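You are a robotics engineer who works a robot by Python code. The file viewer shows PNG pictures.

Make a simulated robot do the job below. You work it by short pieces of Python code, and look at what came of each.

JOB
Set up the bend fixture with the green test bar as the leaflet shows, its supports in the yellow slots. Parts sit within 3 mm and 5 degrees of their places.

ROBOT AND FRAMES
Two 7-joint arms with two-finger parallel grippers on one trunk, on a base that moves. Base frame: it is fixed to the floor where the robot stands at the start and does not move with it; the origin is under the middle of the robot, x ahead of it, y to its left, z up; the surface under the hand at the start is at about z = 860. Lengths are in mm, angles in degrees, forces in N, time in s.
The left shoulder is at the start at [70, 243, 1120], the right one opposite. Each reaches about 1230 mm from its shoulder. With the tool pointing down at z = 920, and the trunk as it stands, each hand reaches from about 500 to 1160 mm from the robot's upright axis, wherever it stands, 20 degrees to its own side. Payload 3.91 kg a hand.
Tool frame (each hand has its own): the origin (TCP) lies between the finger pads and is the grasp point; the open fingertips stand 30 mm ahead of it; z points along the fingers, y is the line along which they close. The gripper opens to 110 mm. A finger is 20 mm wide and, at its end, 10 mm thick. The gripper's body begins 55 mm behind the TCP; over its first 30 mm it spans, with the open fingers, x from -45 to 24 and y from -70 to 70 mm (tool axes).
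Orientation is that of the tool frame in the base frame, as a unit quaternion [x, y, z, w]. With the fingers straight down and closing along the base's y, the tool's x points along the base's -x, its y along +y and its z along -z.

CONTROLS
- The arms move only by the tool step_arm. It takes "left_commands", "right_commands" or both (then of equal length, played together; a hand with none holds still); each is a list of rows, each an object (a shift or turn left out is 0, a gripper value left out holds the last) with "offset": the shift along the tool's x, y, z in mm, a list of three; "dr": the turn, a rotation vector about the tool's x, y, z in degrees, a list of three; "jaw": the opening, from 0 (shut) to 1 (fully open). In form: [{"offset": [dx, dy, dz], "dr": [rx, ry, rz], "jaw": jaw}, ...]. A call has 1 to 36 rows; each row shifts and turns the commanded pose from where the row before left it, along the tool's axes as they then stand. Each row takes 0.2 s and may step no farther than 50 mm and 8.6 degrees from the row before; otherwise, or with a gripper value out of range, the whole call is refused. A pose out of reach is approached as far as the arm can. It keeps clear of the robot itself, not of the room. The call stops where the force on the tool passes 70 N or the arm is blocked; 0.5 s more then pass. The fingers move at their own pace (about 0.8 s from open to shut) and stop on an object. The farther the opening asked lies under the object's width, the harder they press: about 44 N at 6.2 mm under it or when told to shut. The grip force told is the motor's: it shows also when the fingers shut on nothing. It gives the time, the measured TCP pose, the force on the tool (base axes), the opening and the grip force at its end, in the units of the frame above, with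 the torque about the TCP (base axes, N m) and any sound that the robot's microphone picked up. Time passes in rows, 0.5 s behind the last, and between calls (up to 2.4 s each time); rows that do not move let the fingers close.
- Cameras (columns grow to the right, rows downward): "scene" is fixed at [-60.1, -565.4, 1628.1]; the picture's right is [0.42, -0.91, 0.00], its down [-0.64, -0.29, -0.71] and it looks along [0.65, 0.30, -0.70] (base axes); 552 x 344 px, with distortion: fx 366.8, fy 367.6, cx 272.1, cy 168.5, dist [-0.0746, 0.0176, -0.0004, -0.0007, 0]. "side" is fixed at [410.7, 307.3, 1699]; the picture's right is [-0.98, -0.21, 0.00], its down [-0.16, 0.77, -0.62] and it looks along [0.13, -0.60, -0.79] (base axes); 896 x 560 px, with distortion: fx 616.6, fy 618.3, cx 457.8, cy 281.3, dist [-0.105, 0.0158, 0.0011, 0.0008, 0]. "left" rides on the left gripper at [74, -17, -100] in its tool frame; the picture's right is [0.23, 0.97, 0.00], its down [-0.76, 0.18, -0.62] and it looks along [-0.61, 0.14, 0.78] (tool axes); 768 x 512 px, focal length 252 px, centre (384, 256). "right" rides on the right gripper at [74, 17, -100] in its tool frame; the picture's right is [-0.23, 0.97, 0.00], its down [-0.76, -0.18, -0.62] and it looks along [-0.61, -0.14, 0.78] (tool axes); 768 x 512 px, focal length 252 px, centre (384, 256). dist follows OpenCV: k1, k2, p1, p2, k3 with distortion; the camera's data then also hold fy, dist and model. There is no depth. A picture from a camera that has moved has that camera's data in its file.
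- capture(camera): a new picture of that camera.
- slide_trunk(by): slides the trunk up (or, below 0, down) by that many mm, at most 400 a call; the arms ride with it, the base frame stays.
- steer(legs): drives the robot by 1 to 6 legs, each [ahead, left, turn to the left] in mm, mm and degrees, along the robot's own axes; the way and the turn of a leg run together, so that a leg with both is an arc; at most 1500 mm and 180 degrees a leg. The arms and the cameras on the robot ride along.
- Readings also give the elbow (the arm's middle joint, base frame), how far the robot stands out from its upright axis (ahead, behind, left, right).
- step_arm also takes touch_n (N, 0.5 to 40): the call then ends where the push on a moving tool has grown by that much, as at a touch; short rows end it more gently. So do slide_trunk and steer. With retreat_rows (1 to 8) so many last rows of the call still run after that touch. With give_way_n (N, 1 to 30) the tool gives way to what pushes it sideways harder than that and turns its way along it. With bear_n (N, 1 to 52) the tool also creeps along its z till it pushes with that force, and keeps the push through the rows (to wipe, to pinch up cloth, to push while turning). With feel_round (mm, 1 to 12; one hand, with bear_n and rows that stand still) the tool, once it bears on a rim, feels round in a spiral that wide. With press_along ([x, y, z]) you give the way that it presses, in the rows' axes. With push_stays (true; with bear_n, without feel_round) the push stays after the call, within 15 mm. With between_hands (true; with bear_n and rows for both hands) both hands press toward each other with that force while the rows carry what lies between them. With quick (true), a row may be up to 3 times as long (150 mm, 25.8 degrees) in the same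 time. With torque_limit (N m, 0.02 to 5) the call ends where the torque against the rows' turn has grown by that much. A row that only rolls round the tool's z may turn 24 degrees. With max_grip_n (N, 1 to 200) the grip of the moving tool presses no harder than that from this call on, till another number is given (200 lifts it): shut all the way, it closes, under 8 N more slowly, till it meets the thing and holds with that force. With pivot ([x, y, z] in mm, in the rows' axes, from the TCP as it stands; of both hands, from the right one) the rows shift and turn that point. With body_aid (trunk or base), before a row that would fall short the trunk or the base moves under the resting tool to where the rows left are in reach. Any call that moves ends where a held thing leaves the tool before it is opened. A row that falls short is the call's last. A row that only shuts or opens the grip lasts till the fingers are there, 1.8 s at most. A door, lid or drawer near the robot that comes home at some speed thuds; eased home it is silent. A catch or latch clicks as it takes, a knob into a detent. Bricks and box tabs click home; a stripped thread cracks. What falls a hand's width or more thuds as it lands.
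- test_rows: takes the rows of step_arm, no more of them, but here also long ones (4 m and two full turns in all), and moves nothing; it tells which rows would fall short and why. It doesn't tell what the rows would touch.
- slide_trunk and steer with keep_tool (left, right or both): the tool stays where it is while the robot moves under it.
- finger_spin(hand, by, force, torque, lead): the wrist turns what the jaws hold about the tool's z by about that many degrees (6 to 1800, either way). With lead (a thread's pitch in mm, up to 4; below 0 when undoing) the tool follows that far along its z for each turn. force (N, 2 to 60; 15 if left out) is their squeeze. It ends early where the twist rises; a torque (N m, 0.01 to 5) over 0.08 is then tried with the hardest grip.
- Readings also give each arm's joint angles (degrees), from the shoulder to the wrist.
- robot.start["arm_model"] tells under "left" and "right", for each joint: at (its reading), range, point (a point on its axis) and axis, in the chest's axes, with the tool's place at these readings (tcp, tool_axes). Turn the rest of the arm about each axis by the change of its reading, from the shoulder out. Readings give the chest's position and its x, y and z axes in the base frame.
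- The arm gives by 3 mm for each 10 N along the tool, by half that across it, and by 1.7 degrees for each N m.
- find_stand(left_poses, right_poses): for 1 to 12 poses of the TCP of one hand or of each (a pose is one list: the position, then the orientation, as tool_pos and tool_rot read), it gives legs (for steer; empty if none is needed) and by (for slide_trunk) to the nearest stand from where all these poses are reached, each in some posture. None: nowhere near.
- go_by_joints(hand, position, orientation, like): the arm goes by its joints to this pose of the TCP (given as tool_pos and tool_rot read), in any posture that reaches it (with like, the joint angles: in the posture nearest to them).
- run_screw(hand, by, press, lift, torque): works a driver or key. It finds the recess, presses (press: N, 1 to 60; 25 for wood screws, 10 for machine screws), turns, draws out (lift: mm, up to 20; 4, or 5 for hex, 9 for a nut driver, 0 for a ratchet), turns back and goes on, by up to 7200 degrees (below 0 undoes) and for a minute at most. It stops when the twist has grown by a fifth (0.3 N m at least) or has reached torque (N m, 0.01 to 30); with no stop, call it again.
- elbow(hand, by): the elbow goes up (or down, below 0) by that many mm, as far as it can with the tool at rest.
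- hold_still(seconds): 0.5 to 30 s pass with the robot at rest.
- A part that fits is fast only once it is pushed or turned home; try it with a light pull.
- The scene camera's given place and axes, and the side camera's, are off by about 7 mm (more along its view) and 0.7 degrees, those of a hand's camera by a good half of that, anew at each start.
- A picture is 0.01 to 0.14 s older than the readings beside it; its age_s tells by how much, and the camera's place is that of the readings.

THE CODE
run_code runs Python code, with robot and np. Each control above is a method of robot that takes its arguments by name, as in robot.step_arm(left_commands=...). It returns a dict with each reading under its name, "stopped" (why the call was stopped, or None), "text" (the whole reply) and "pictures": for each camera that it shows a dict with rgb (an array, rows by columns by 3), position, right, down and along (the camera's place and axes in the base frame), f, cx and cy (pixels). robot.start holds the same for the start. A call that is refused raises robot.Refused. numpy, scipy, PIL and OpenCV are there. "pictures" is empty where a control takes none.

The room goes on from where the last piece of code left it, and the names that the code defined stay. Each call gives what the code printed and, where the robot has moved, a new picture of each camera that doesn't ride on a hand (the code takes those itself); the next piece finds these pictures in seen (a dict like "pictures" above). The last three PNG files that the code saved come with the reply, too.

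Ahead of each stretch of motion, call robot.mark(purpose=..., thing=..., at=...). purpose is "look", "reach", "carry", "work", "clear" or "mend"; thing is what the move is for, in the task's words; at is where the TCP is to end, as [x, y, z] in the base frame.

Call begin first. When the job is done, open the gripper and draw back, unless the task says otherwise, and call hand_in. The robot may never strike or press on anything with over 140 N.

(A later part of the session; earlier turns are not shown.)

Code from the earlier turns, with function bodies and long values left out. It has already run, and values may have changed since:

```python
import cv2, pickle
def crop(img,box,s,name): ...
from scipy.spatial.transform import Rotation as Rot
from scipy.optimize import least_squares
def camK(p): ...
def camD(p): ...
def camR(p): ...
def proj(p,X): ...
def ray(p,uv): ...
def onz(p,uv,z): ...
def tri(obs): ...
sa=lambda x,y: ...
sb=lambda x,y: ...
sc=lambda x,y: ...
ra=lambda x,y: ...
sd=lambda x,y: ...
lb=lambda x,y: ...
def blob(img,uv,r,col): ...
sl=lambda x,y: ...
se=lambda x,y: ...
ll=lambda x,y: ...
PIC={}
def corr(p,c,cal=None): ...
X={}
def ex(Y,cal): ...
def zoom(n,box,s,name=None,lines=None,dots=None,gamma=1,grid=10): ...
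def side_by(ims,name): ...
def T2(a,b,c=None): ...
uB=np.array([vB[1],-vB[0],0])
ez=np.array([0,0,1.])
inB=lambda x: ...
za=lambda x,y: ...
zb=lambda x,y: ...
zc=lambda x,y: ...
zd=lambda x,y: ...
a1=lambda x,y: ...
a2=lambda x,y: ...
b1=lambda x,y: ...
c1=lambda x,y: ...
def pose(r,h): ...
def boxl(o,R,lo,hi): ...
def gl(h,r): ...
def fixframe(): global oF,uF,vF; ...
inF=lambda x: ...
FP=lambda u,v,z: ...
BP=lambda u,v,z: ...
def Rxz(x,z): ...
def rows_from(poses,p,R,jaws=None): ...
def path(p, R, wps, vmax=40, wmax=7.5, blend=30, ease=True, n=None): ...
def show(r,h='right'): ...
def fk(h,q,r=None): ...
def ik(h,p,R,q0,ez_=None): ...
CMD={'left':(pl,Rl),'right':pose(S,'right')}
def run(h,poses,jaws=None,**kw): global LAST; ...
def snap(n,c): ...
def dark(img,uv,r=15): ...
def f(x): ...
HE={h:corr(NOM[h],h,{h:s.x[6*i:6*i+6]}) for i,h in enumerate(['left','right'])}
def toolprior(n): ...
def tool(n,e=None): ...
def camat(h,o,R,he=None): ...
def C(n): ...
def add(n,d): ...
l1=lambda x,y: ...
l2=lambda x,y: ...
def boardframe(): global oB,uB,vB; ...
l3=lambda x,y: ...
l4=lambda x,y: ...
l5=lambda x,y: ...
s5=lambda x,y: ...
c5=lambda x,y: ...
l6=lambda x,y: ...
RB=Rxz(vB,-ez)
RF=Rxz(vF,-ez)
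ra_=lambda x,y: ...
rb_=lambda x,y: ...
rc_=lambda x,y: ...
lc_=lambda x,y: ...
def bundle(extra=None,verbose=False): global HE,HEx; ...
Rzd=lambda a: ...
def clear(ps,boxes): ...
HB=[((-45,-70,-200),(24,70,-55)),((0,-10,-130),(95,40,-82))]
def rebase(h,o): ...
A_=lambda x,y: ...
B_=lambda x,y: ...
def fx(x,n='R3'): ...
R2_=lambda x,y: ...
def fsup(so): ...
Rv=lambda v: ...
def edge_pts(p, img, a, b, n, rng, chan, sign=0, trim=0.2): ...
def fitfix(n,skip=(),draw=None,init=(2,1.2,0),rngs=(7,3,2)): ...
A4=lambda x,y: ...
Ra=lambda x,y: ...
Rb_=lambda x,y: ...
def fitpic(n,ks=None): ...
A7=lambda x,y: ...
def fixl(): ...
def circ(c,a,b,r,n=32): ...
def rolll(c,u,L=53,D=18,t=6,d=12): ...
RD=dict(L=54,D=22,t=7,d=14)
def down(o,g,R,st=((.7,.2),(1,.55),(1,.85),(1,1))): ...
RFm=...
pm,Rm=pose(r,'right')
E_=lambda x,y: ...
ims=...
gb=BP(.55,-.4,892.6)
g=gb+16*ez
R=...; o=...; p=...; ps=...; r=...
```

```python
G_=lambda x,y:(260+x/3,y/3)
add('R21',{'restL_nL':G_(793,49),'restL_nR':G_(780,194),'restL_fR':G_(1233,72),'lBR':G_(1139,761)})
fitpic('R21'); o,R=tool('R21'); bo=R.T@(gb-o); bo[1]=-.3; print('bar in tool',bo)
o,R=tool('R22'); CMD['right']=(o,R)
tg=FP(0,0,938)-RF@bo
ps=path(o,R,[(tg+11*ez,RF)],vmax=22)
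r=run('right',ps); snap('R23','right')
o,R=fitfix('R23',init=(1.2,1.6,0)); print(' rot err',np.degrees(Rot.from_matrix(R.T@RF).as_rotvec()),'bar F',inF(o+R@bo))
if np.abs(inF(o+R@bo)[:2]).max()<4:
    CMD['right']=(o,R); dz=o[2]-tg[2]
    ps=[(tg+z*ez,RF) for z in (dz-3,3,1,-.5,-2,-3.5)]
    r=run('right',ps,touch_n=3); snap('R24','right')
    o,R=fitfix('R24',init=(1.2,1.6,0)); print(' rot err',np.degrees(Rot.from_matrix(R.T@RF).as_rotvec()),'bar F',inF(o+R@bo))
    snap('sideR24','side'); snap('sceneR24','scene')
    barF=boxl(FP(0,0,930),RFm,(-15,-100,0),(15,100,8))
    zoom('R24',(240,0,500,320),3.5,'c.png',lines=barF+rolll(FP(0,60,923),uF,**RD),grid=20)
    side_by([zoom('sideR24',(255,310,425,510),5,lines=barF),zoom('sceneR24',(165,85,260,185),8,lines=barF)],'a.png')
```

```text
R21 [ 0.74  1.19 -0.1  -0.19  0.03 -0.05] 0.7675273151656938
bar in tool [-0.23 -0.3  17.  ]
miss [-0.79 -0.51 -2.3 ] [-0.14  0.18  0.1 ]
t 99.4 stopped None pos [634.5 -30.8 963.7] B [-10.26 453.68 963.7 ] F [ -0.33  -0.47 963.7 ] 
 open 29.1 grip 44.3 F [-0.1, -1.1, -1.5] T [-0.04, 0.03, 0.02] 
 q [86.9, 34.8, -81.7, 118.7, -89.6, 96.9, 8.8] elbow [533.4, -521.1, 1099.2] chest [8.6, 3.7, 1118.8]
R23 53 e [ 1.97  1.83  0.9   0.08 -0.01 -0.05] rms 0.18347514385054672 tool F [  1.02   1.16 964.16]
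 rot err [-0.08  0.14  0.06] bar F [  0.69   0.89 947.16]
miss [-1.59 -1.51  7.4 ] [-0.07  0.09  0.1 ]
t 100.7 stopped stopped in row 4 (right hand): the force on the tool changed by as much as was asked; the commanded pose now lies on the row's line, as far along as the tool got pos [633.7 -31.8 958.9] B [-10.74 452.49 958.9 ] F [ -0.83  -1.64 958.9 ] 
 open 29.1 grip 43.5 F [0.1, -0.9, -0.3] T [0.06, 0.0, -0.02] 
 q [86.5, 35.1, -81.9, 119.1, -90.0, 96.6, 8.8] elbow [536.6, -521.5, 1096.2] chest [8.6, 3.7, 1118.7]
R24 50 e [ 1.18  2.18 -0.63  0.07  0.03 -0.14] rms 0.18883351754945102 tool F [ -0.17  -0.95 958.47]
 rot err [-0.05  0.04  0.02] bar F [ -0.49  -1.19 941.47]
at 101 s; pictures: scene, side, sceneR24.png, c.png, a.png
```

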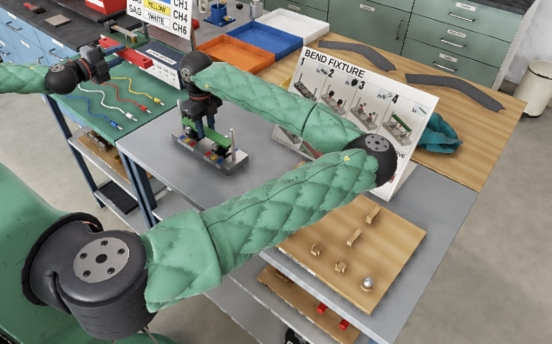

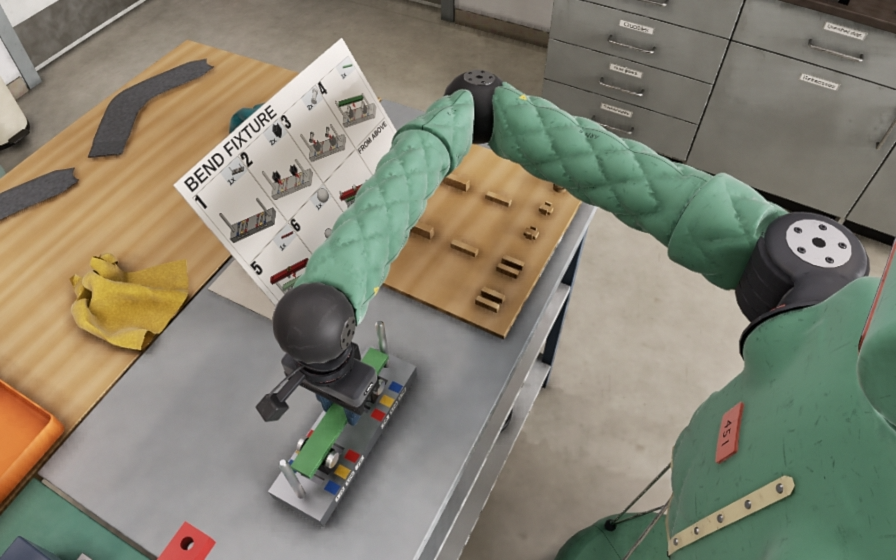

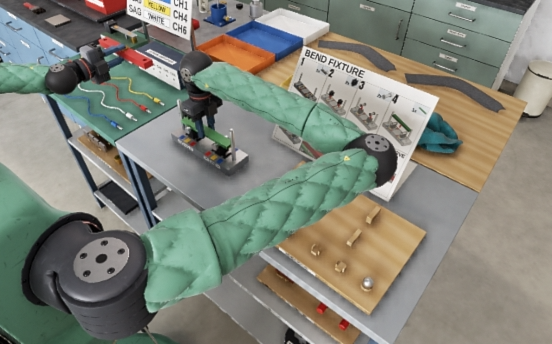

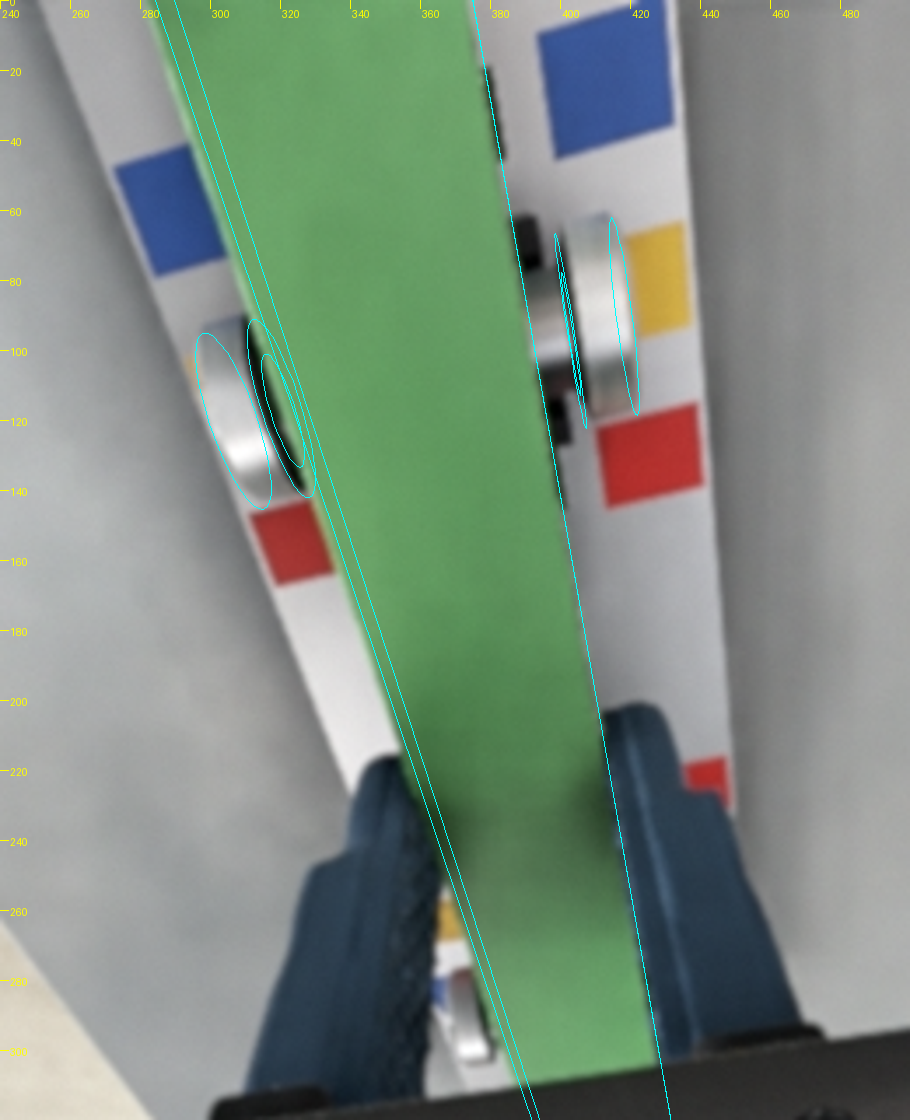

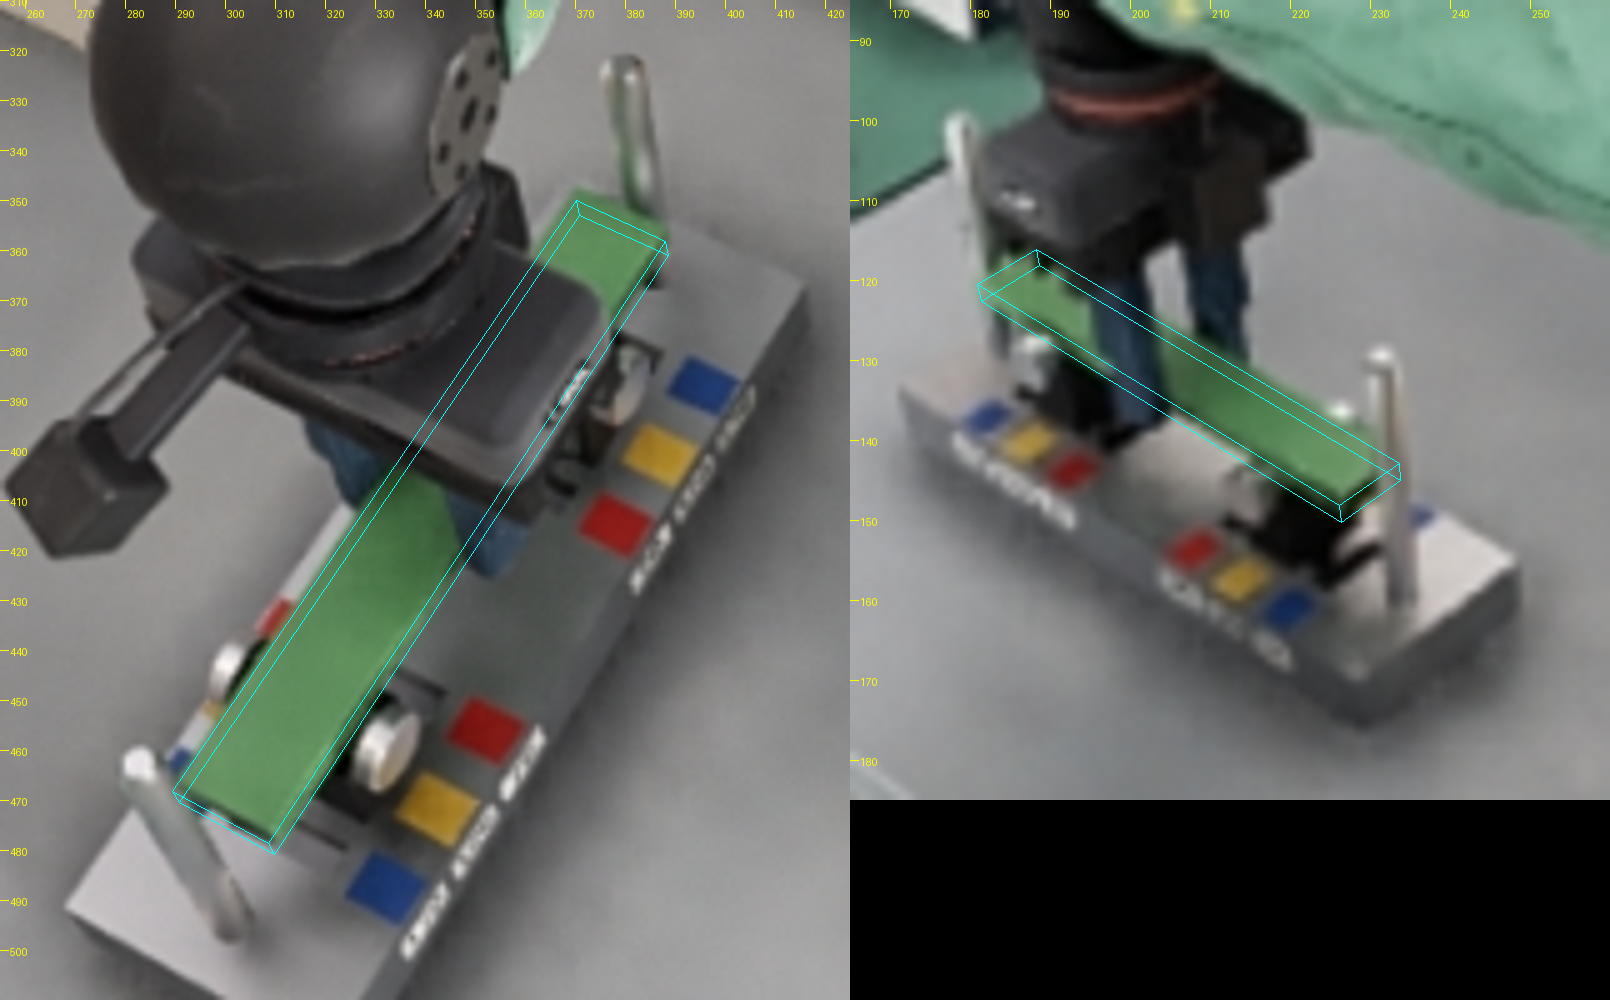

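```python
for n,top,bot in [('R2',Rb_(500,88),Rb_(445,66)),('R2',Rb_(180,160),Rb_(146,136)),('R16',(480+247/8,150+418/8),(480+197/8,150+365/8)),('L6',l6(787,845),l6(765,795))]:
    t=onz(C(n),top,892.6); s=least_squares(lambda h:proj(C(n),t-h[0]*ez)[0]-bot,[8]); print(n,s.x,s.fun)
def fitbar(ns,x0=(0,0,941,0),hl=100,hw=15,skip=None):
    x=np.array(x0,float)
    def corners(x):
        c=FP(x[0],x[1],x[2]); Rm=Rzd(x[3])@RFm; return c,Rm
    for rng in (3,2):
        E=[]; c,Rm=corners(x)
        for n in ns:
            img=PIC[n][0]['rgb'].astype(float); ch=img[...,1]-(img[...,0]+img[...,2])/2; p=C(n)
            loc=np.array([[a*hw,b*hl,d] for a in(-1,1) for b in(-1,1) for d in(0,-10)]); uv=proj(p,c+loc@Rm.T)
            idx=cv2.convexHull(uv.astype(np.float32),returnPoints=False).ravel(); cen=uv.mean(0)
            for i,j in zip(idx,np.roll(idx,-1)):
                if np.linalg.norm(loc[i]-loc[j])<20: continue
                d=uv[j]-uv[i]
                if np.array([d[1],-d[0]])@(uv[i]-cen)<0: i,j=j,i
                for Y,m,nr,g in edge_pts(p,img,c+Rm@loc[i],c+Rm@loc[j],12,rng,ch,-1,.12):
                    a=m-3*nr; b=m+3*nr
                    if ch[int(a[1]),int(a[0])]>22 and ch[int(b[1]),int(b[0])]<14: E.append((p,Rm.T@(Y-c),m,nr))
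        def f(x):
            c,Rm=corners(x); return np.array([(proj(p,c+Rm@l)[0]-m)@nr for p,l,m,nr in E]+[(x[2]-x0[2])*1.])/.4
        s=least_squares(f,x,loss='soft_l1'); x=s.x
    print('bar',x,len(E),np.std(s.fun)*.4); return x
fitbar(['sideR24','sceneR24'],(-.5,-1.2,941.3,0)); fitbar(['sideR24'],(-.5,-1.2,941.3,0))
```

```text
R2 [9.39] [-0.11  0.31]
R2 [8.92] [-0.19  0.29]
R16 [10.03] [ 0.29 -0.25]
L6 [9.5] [-0.04  0.02]
bar [  0.11  -2.48 942.46   0.67] 75 0.6362822579724577
bar [  0.53  -3.   941.08   0.54] 37 0.15251134435035296
at 101 s; pictures: none, as the robot has not moved
```

```python
o,R=tool('R22'); b22=inF(o+R@bo); print('pred',b22)
fitbar(['sideR22'],(*b22,0)); fitbar(['sceneR22'],(*b22,0)); fitbar(['sideR22','sceneR22'],(*b22,0))
b0=inF(gb); print('pred',b0); yb=np.degrees(np.arctan2(uB[1],uB[0])-np.arctan2(uF[1],uF[0])); print(yb)
fitbar(['side10'],(*b0,yb)); fitbar(['scene10'],(*b0,yb)); fitbar(['R1','R2'],(*b0,yb)); fitbar(['R16','R17','R12'],(*b0,yb))
fitbar(['R24'],(-.5,-1.2,941.3,0)); fitbar(['R23'],(.7,.9,947.2,0));fitbar(['R22'],(*b22,0))
barF=boxl(FP(-.5,-1.2,931.5),RFm,(-15,-100,0),(15,100,10))
pl_=[circ(FP(0,s*112.3,z),uF,vF,r_) for s in(-1,1) for z,r_ in((890,5),(941,5),(998,5),(1002,3))]
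side_by([zoom('sideR24',(272,448,322,505),14,lines=barF+pl_+fixl()),zoom('sideR24',(355,315,405,372),14,lines=barF+pl_)],'a.png')
```

```text
pred [  -0.22    0.25 1028.94]
bar [   0.69   -0.98 1028.89    0.49] 36 0.14158173301761443
bar [   0.84    2.98 1028.86    1.25] 34 0.3025416322455909
bar [  -0.1    -0.3  1030.56    0.55] 71 0.33327572782645787
pred [   2.   -454.67  892.6 ]
-1.0703108052291215
bar [   2.7  -457.37  891.36   -1.29] 48 0.36080637217439615
bar [   2.69 -453.99  892.49   -1.21] 48 0.1145726829545551
bar [   2.19 -455.08  893.32   -1.01] 55 0.4034064940497629
bar [   1.76 -455.32  892.95   -0.96] 68 0.30165437812095997
bar [      6.93 -111984.09     941.3     -112.71] 0 0.0
bar [  0.67 241.76 946.95   0.01] 12 0.38913494142344635
bar [     -7.47 -105524.08    1028.94    -148.75] 0 0.0
at 101 s; pictures: a.png
```

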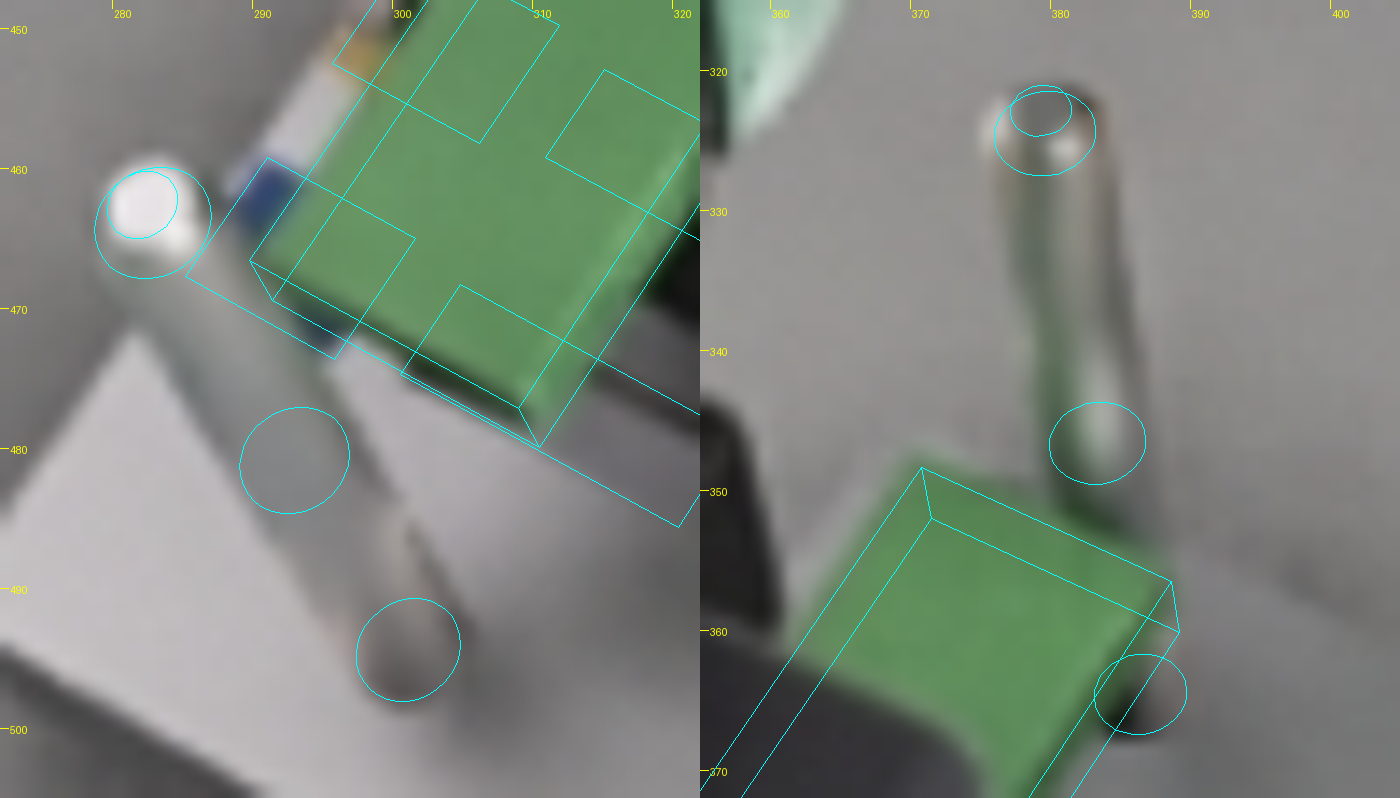

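```python
o,R=tool('R24'); CMD['right']=(o,R); bo[0]=-.7
r=run('right',[(o+1.6*vF+.2*uF,R),(o+1.6*vF+.2*uF-1.2*ez,R)]); snap('R25','right')
o,R=fitfix('R25',init=(1.2,1.6,0)); b=inF(o+R@bo); print('bar F',b)
if abs(b[0])<1.3 and abs(b[1])<1.2:
    CMD['right']=(o,R)
    robot.mark(purpose='clear',thing='green test bar',at=(o+35*ez).tolist())
    r=run('right',[(o,R),(o,R),(o+7*ez,R),(o+21*ez,R),(o+35*ez,R)],jaws=[44/110,None,None,None,None]); snap('R26','right')
    o,R=fitfix('R26',init=(1.2,1.6,0)); CMD['right']=(o,R)
    snap('sideR26','side'); snap('sceneR26','scene')
    barF=boxl(FP(0,0,930.5),RFm,(-15,-100,0),(15,100,10))
    zoom('R26',(240,0,500,320),3.5,'c.png',lines=barF+rolll(FP(0,60,923),uF,**RD),grid=20)
    side_by([zoom('sideR26',(272,448,322,505),14,lines=barF),zoom('sideR26',(355,315,405,372),14,lines=barF)],'a.png')
    side_by([zoom('R16',(380,250,432,305),14,dots=[X['ball']],lines=[circ(X['ball'],uB,np.cross(uB,(X['ball']-C('R16')['position'])/np.linalg.norm(X['ball']-C('R16')['position'])),12)])],'b.png')
```

```text
miss [-1.23 -1.39 -0.37] [ 0.02 -0.06  0.17]
t 101.2 stopped None pos [633.9 -31.2 956.9] B [-10.72 453.13 956.9 ] F [ -0.8   -1.01 956.9 ] 
 open 29.1 grip 44.2 F [1.3, -0.2, 1.9] T [0.2, 0.0, -0.02] 
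 q [86.5, 35.0, -81.8, 118.8, -90.1, 96.5, 8.7] elbow [531.3, -522.0, 1093.3] chest [8.5, 3.7, 1118.8]
R25 57 e [ 1.89  1.36  0.85  0.07 -0.03 -0.09] rms 0.19089694680953567 tool F [  0.89   0.81 958.42]
bar F [  0.59   0.13 941.41]
miss [-0.41 -1.91 -3.42] [ 0.09 -0.02 -0.01]
t 103.3 stopped None pos [635.6 -31.8 990. ] B [ -8.92 453.03 990.  ] F [  1.    -1.14 990.  ] 
 open 43.9 grip 0.1 F [-0.6, 0.0, 0.4] T [-0.01, -0.01, -0.01] 
 q [88.3, 34.8, -80.1, 118.4, -87.4, 98.3, 8.8] elbow [535.8, -521.2, 1111.2] chest [8.5, 3.6, 1118.8]
R26 84 e [ 1.68  2.38  0.89  0.05 -0.06 -0.15] rms 0.3126311633301069 tool F [  1.6    0.43 991.47]
at 103 s; pictures: scene, side, c.png, a.png, b.png
```

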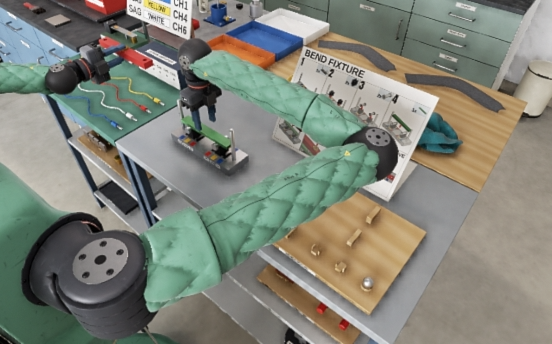

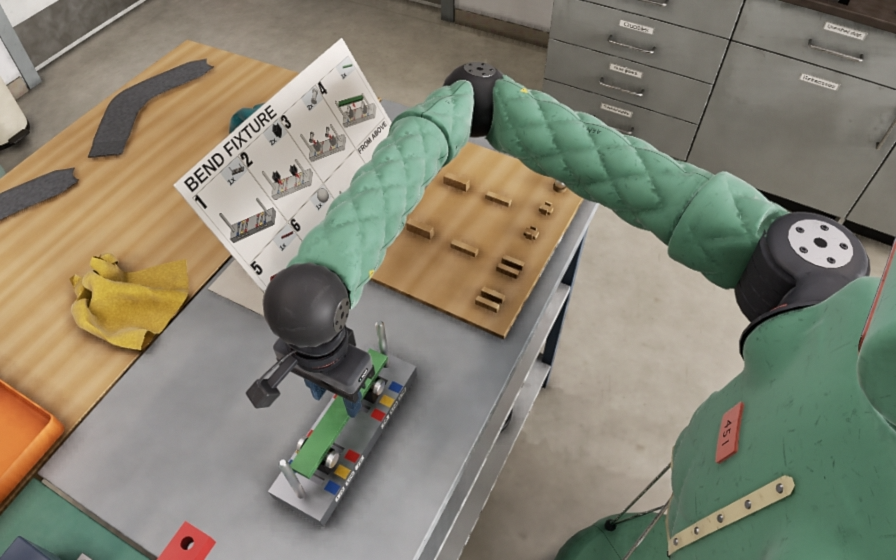

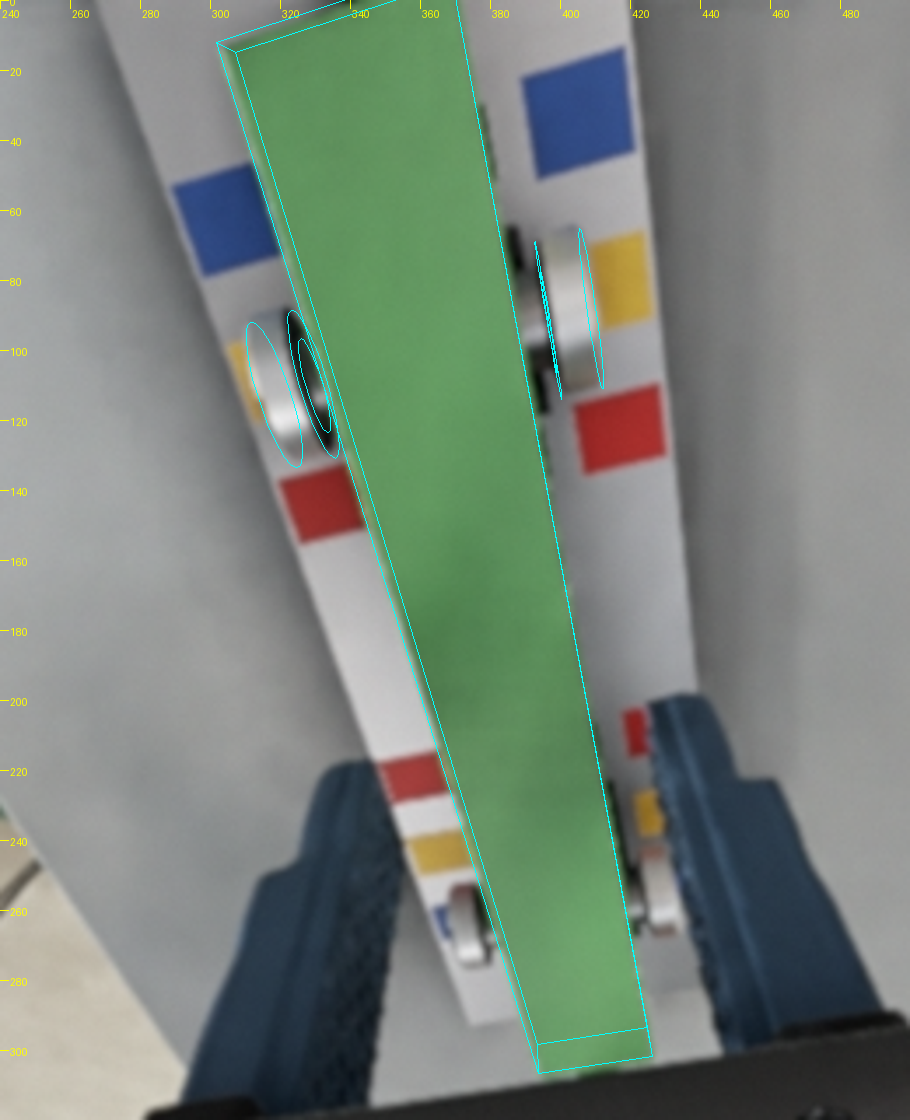

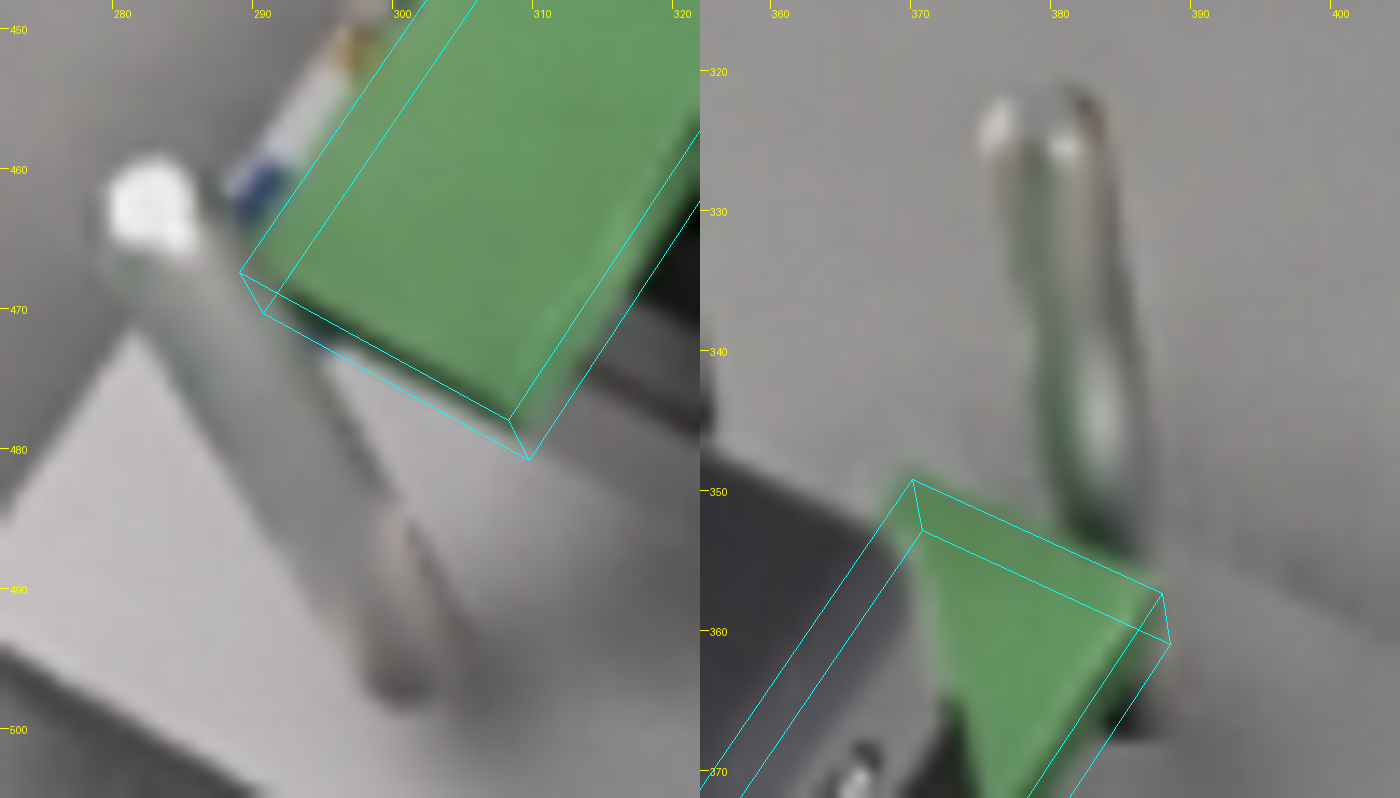

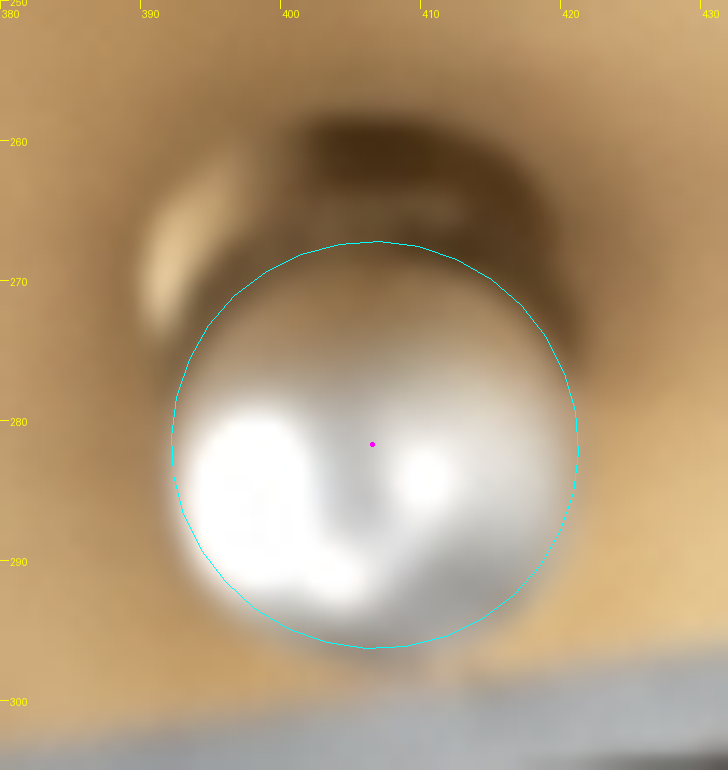

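```python
ball=BP(-90.2,-160.2,888)
p,R=CMD['right']
ps=path(p,R,[(FP(-95,-35,1002),RF),(ball+95*ez,RB),(ball+55*ez,RB)],vmax=40,blend=35)
print(len(ps),clear(ps,HB+[((-11,-38,-55),(11,38,30))]))
robot.mark(purpose='reach',thing='ball',at=(ball+23*ez).tolist())
r=run('right',ps,jaws=[None]*5+[38/110]*(len(ps)-5)); snap('R27','right')
snap('L11','left'); snap('side11','side'); snap('scene11','scene')
side_by([zoom(n,(320,0,510,310),4,gamma=.7,grid=20) for n in('L9','L11')],'a.png')
zoom('L11',(335,150,455,270),9,'b.png',gamma=.7)
zoom('side11',(150,505,230,560),14,'c.png')
```

```text
21 51.68390484250082
miss [-1.97  0.38  1.9 ] [0.25 0.05 0.19]
t 108.6 stopped None pos [ 383.3 -597.1  944.9] B [ -92.2  -160.39  944.9 ] F [ -93.73 -612.9   944.9 ] 
 open 38.0 grip 0.0 F [-0.8, -0.1, -0.7] T [0.01, -0.02, -0.04] 
 q [82.2, 111.8, -81.7, 134.7, -87.1, 88.5, -50.9] elbow [-94.4, -758.9, 1146.6] chest [5.0, -0.2, 1117.4]
at 109 s; pictures: scene, side, a.png, b.png, c.png
```

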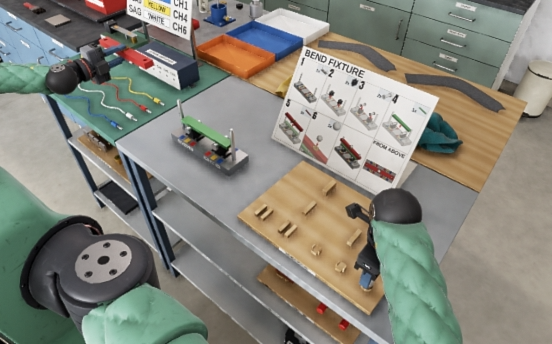

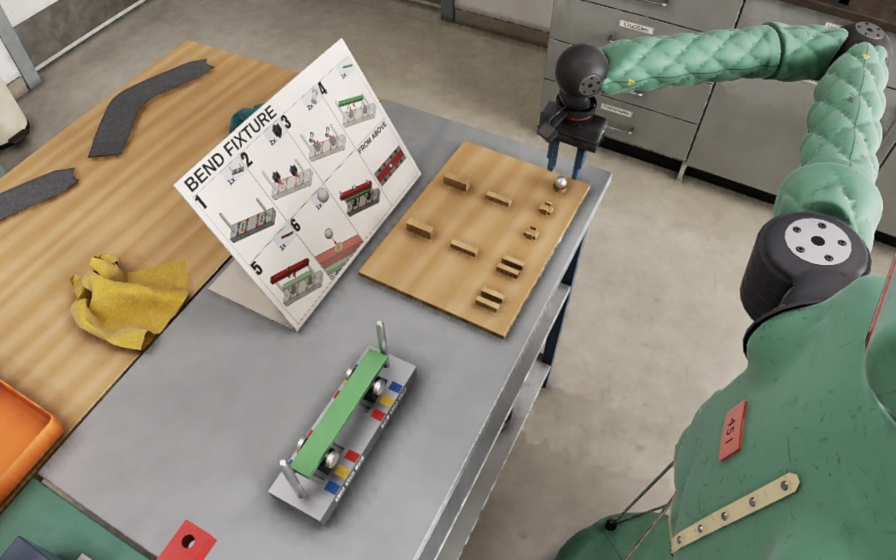

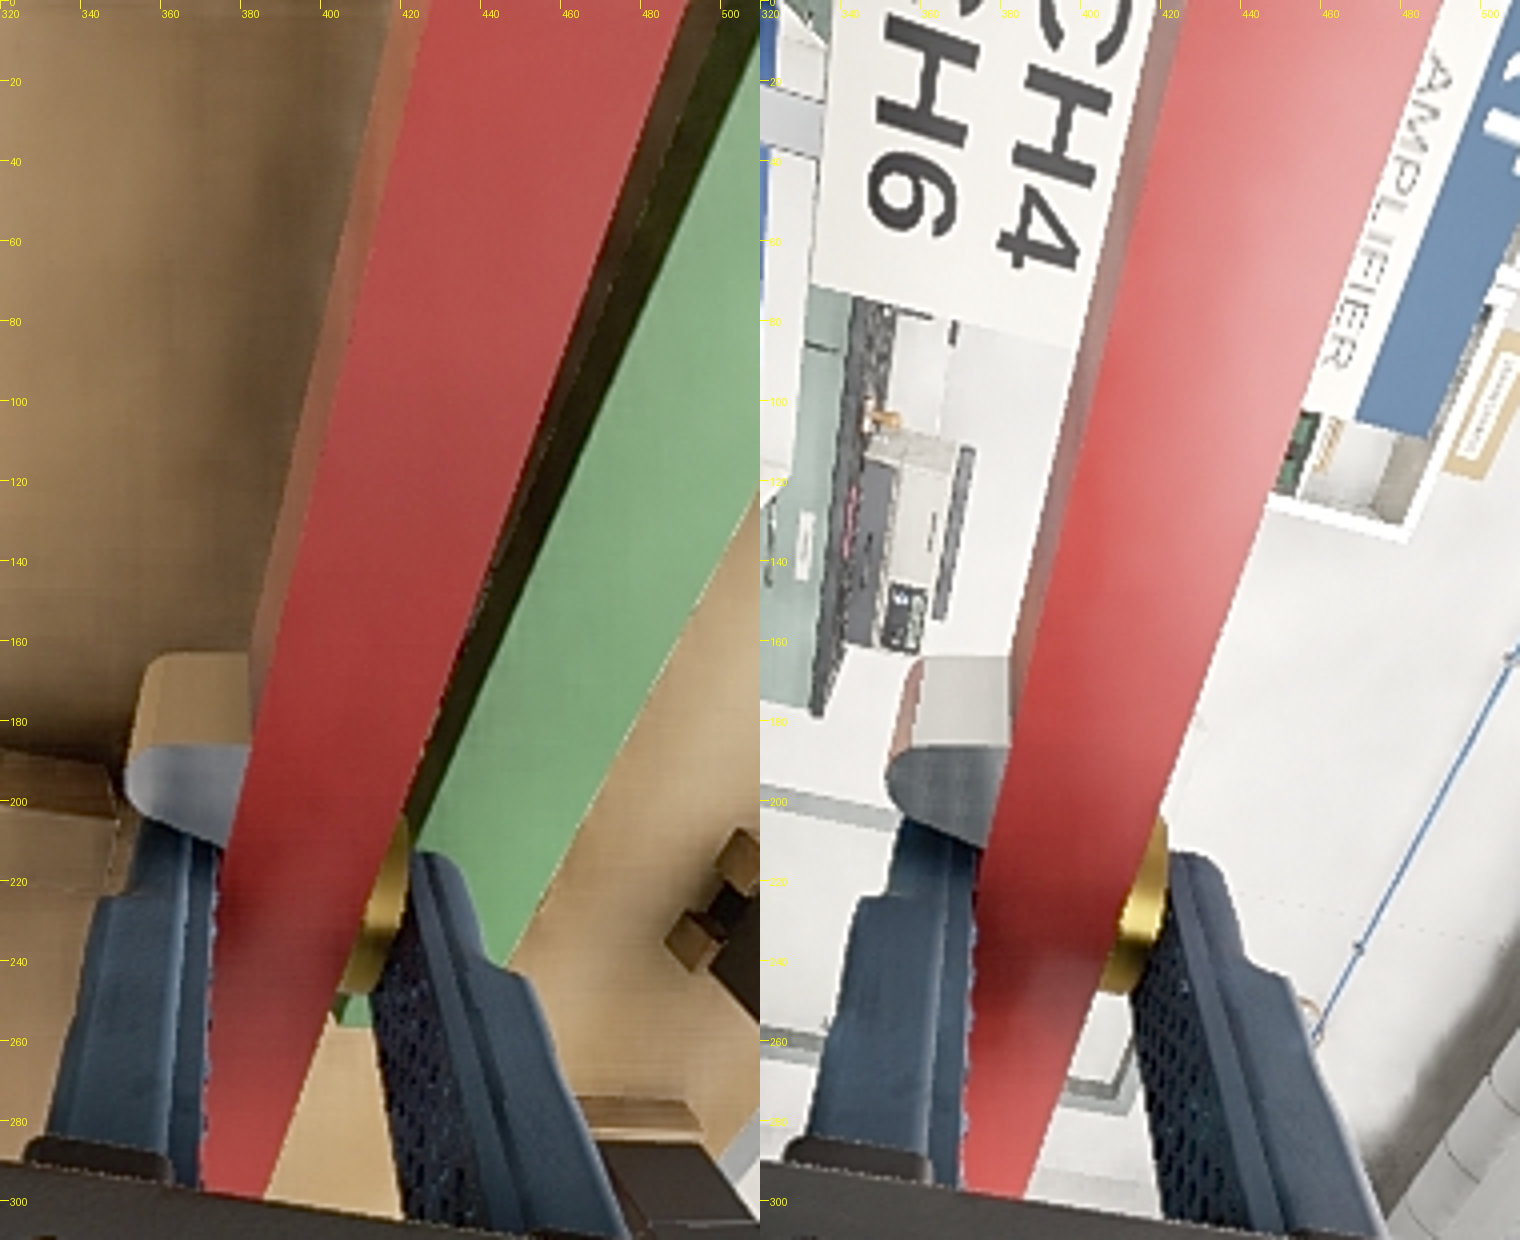

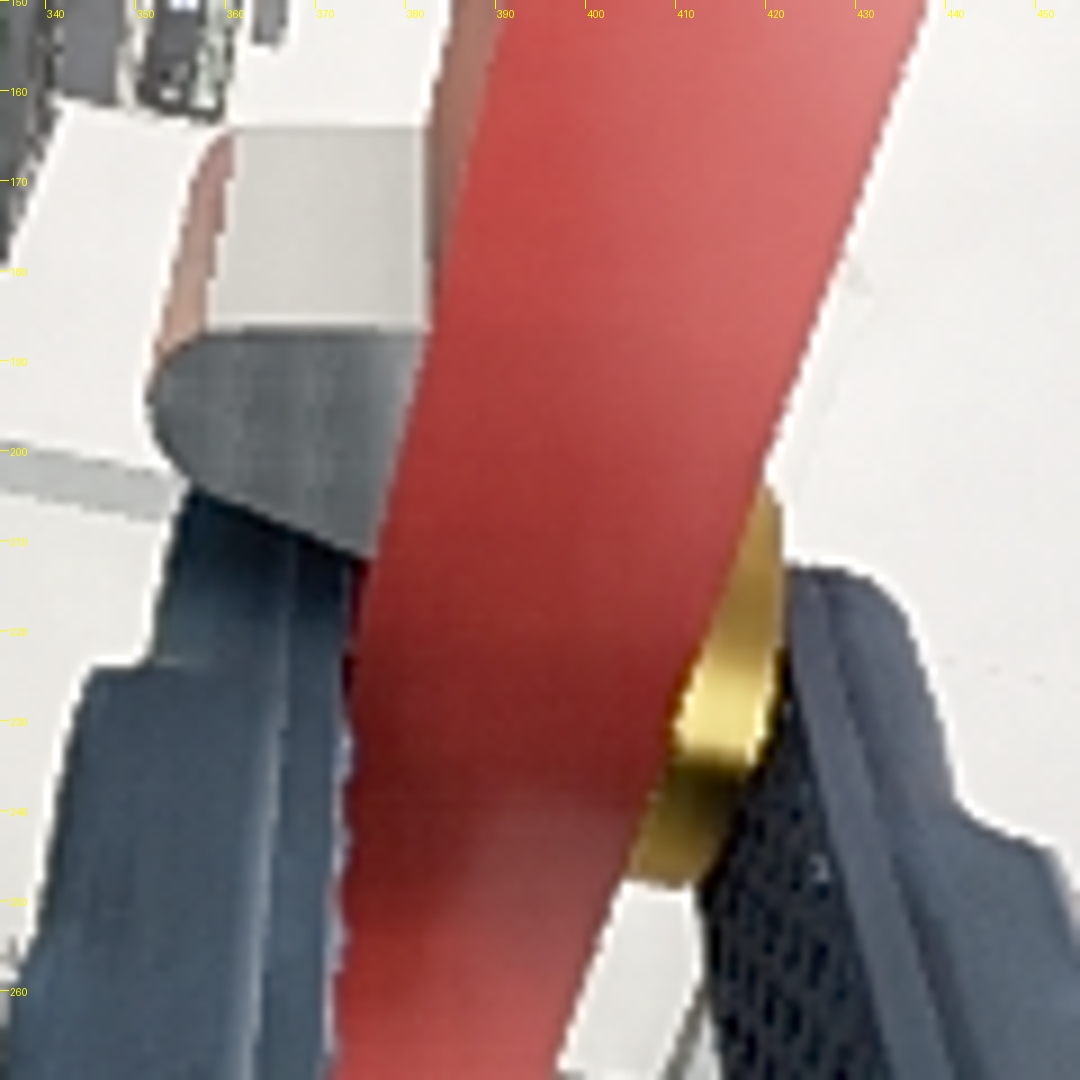

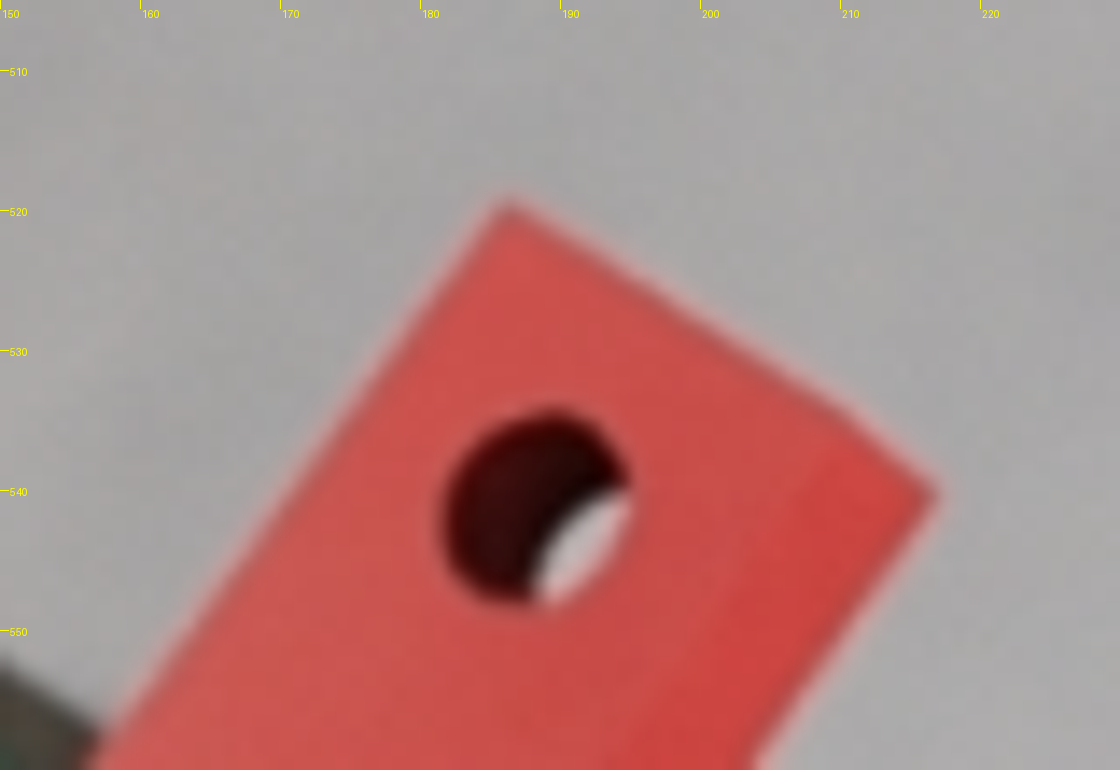

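```python
def fitbeam(n,x0=(0,-3,27.5,0,0,0)):
    img=PIC[n][0]['rgb'].astype(float); p=HE['left']; x=np.array(x0,float); red=img[...,0]-img[...,1]
    for rng in (4,2):
        Rm=Rv(x[3:]); E=[]
        for (y,z),(xa,xb),ch in [((10,-16),(22,84),img[...,1]),((10,-16),(-40,-14),img[...,1]),((-10,16),(34,88),img[...,1]),((-10,-16),(40,84),red)]:
            for Y,m,nr,g in edge_pts(p,img,x[:3]+Rm@[xa,y,z],x[:3]+Rm@[xb,y,z],14,rng,ch,0,0): E.append((Rm.T@(Y-x[:3]),m,nr))
        Lc=np.array([e[0] for e in E]);U=np.array([e[1] for e in E]);N=np.array([e[2] for e in E])
        f=lambda x:np.r_[((proj(p,x[:3]+Lc@Rv(x[3:]).T)-U)*N).sum(1)/.4,x[0]/1,x[3]/.5]
        s=least_squares(f,x,loss='soft_l1'); x=s.x
    print(n,'beam',x,len(E),np.std(s.fun)*.4,np.sqrt(np.diag(np.linalg.inv(s.jac.T@s.jac)))); return x
xb=fitbeam('L11')
N_=lambda x,y:(335+x/9,150+y/9)
for z in (10.5,11.5,12.5): print(z,[onz(HE['left'],N_(*a),z)[:2] for a in [(432,331),(372,560),(145,400)]],onz(HE['left'],N_(426,129),z+32)[:2])
o,R=tool('L11'); print(inF(o),np.degrees(Rot.from_matrix(R.T@Rxz(vF,uF)).as_rotvec()))
S_=lambda x,y:(150+x/14,505+y/14)
zt=(o+R@[-112,7,27.5])[2]
print([R.T@(onz(C('side11'),S_(*a),zt)-o) for a in [(536,507),(508,193),(440,520),(632,495),(555,407),(520,606)]])
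# post tip from the right hand's close pictures
tp,res=tri([(C('R11'),np.array((295+214/6,130+835/6))),(C('R9'),np.array((295+215/6,130+463/6))),(C('R18'),np.array((320+160/8,135+446/8))),(C('side'),np.array((282.5,462.5)))]); print(inF(tp),res)
print([inF(onz(C('R11'),(295+a/6,130+b/6),tp[2])) for a,b in [(88,820),(340,850)]],[inF(onz(C('R9'),(295+a/6,130+b/6),tp[2]-5)) for a,b in [(78,400),(395,400)]])
RLev=Rxz(vF,uF); CMD['left']=(o,R)
print(robot.test_rows(left_commands=rows_from([(FP(-27.5,0,1060),RLev),(FP(-27.5,0,968),RLev),(FP(-70,0,968),RLev),(FP(-90,250,1080),RLev)],o,R))['text'])
```

```text
L11 beam [ 0.   -2.96 27.21 -0.08  0.14 -0.01] 56 0.1332726793366041 [1.   0.22 0.85 0.12 0.76 0.19]
10.5 [array([ 27.83, -12.77]), array([ 13.89, -13.05]), array([ 20.63, -26.92])] [ 27.57 -12.94]
11.5 [array([ 27.42, -12.67]), array([ 13.35, -12.95]), array([ 20.15, -26.94])] [ 27.24 -12.87]
12.5 [array([ 27.  , -12.57]), array([ 12.81, -12.85]), array([ 19.67, -26.96])] [ 26.91 -12.79]
[ -31.72  350.9  1085.05] [ 0.16 -0.16 -0.15]
[array([-109.43,    7.  ,   26.75]), array([-125.54,    6.99,   42.92]), array([-105.42,    6.97,   32.19]), array([-113.39,    7.02,   21.27]), array([-115.47,    7.  ,   30.07]), array([-103.61,    6.99,   23.34])]
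[  -0.53  112.2  1001.51] [array([-0.6,  0.1]), array([ 0.5, -0.5]), array([0.4, 0.5]), array([0.2, 0.4])]
[array([  -3.66,  113.58, 1001.51]), array([   2.87,  110.81, 1001.51])] [array([ -6.8 , 113.77, 996.51]), array([  5.72, 110.81, 996.51])]
left hand would fall short: row 4 (row 4: joint 4 at its end (1 is at the shoulder); short by 259.0 mm and 0.0 degrees; the last pose is in reach with the trunk moved by 150.0 mm; with body_aid the robot looks for a place from which the rows are in reach)
at 109 s; pictures: scene, side
```

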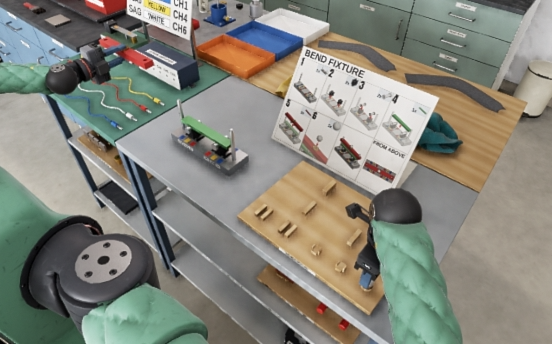

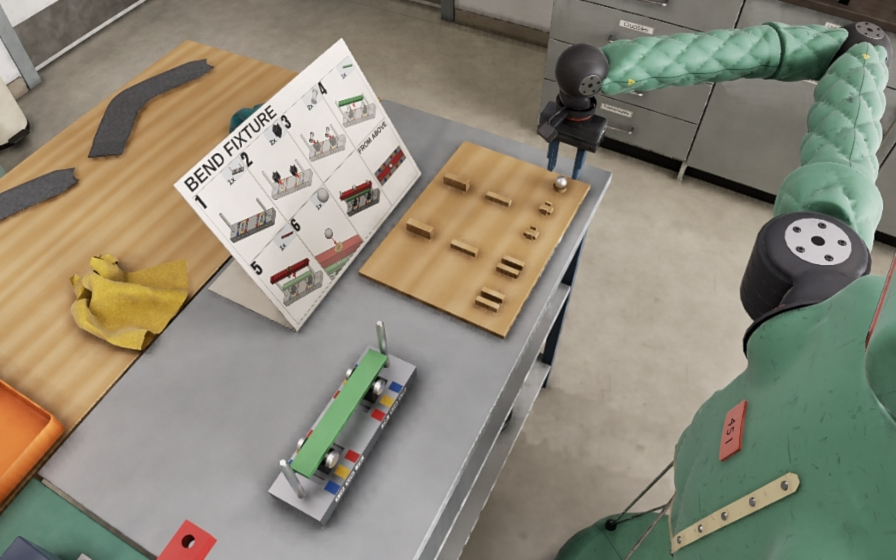

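```python
bt=np.array([.4,-3,27.2])
p,R=CMD['left']
ps=path(p,R,[(FP(-27.2,-.4,1062),RLev),(FP(-27.2,-.4,1025),RLev)],vmax=28,blend=25)
print(len(ps),clear(ps,[((-128,-13,11),(128,13,44)),((-28,-28,-60),(28,28,44))]))
t=robot.test_rows(left_commands=rows_from(ps,p,R))['text']; print(t)
if 'every row' in t:
    robot.mark(purpose='carry',thing='red loading beam',at=FP(-27.2,0,968).tolist())
    r=run('left',ps); snap('side12','side'); snap('scene12','scene'); snap('L12','left')
    o,R=tool('L12')
    def beamlines(o,R): return boxl(o+R@bt,R,(-128,-10,-16),(128,10,16))+[circ(o+R@(bt+[s*112,y,0]),R[:,0],R[:,2],6.7) for s in(-1,1) for y in(-10,10)]
    pl_=[circ(FP(0,s*112.1,z),uF,vF,r_) for s in(-1,1) for z,r_ in((890,6),(996.5,6),(1001.5,3.5))]
    zoom('L12',(60,0,500,330),3.5,'b.png',lines=fixl()+barF+pl_,grid=20)
    side_by([zoom('side12',(255,425,320,505),11,lines=beamlines(o,R)+pl_),zoom('side12',(350,290,410,372),11,lines=beamlines(o,R)+pl_)],'a.png')
```

```text
16 5.000000000000011
every row is in reach
miss [ 0.11 -1.03 -0.3 ] [ 0.03 -0.18  0.14]
t 112.3 stopped None pos [ 608.7  -24.7 1024.7] B [ -36.73  452.28 1024.7 ] F [ -26.82   -1.37 1024.7 ] 
 open 25.6 grip 44.0 F [-0.3, 0.4, -4.2] T [0.0, 0.17, -0.01] 
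 q [96.3, 31.3, -109.9, 141.0, -8.9, -94.8, 14.6] elbow [550.1, 494.8, 1159.3] chest [6.3, -3.3, 1117.7]
at 112 s; pictures: scene, side, L12.png, b.png, a.png
```

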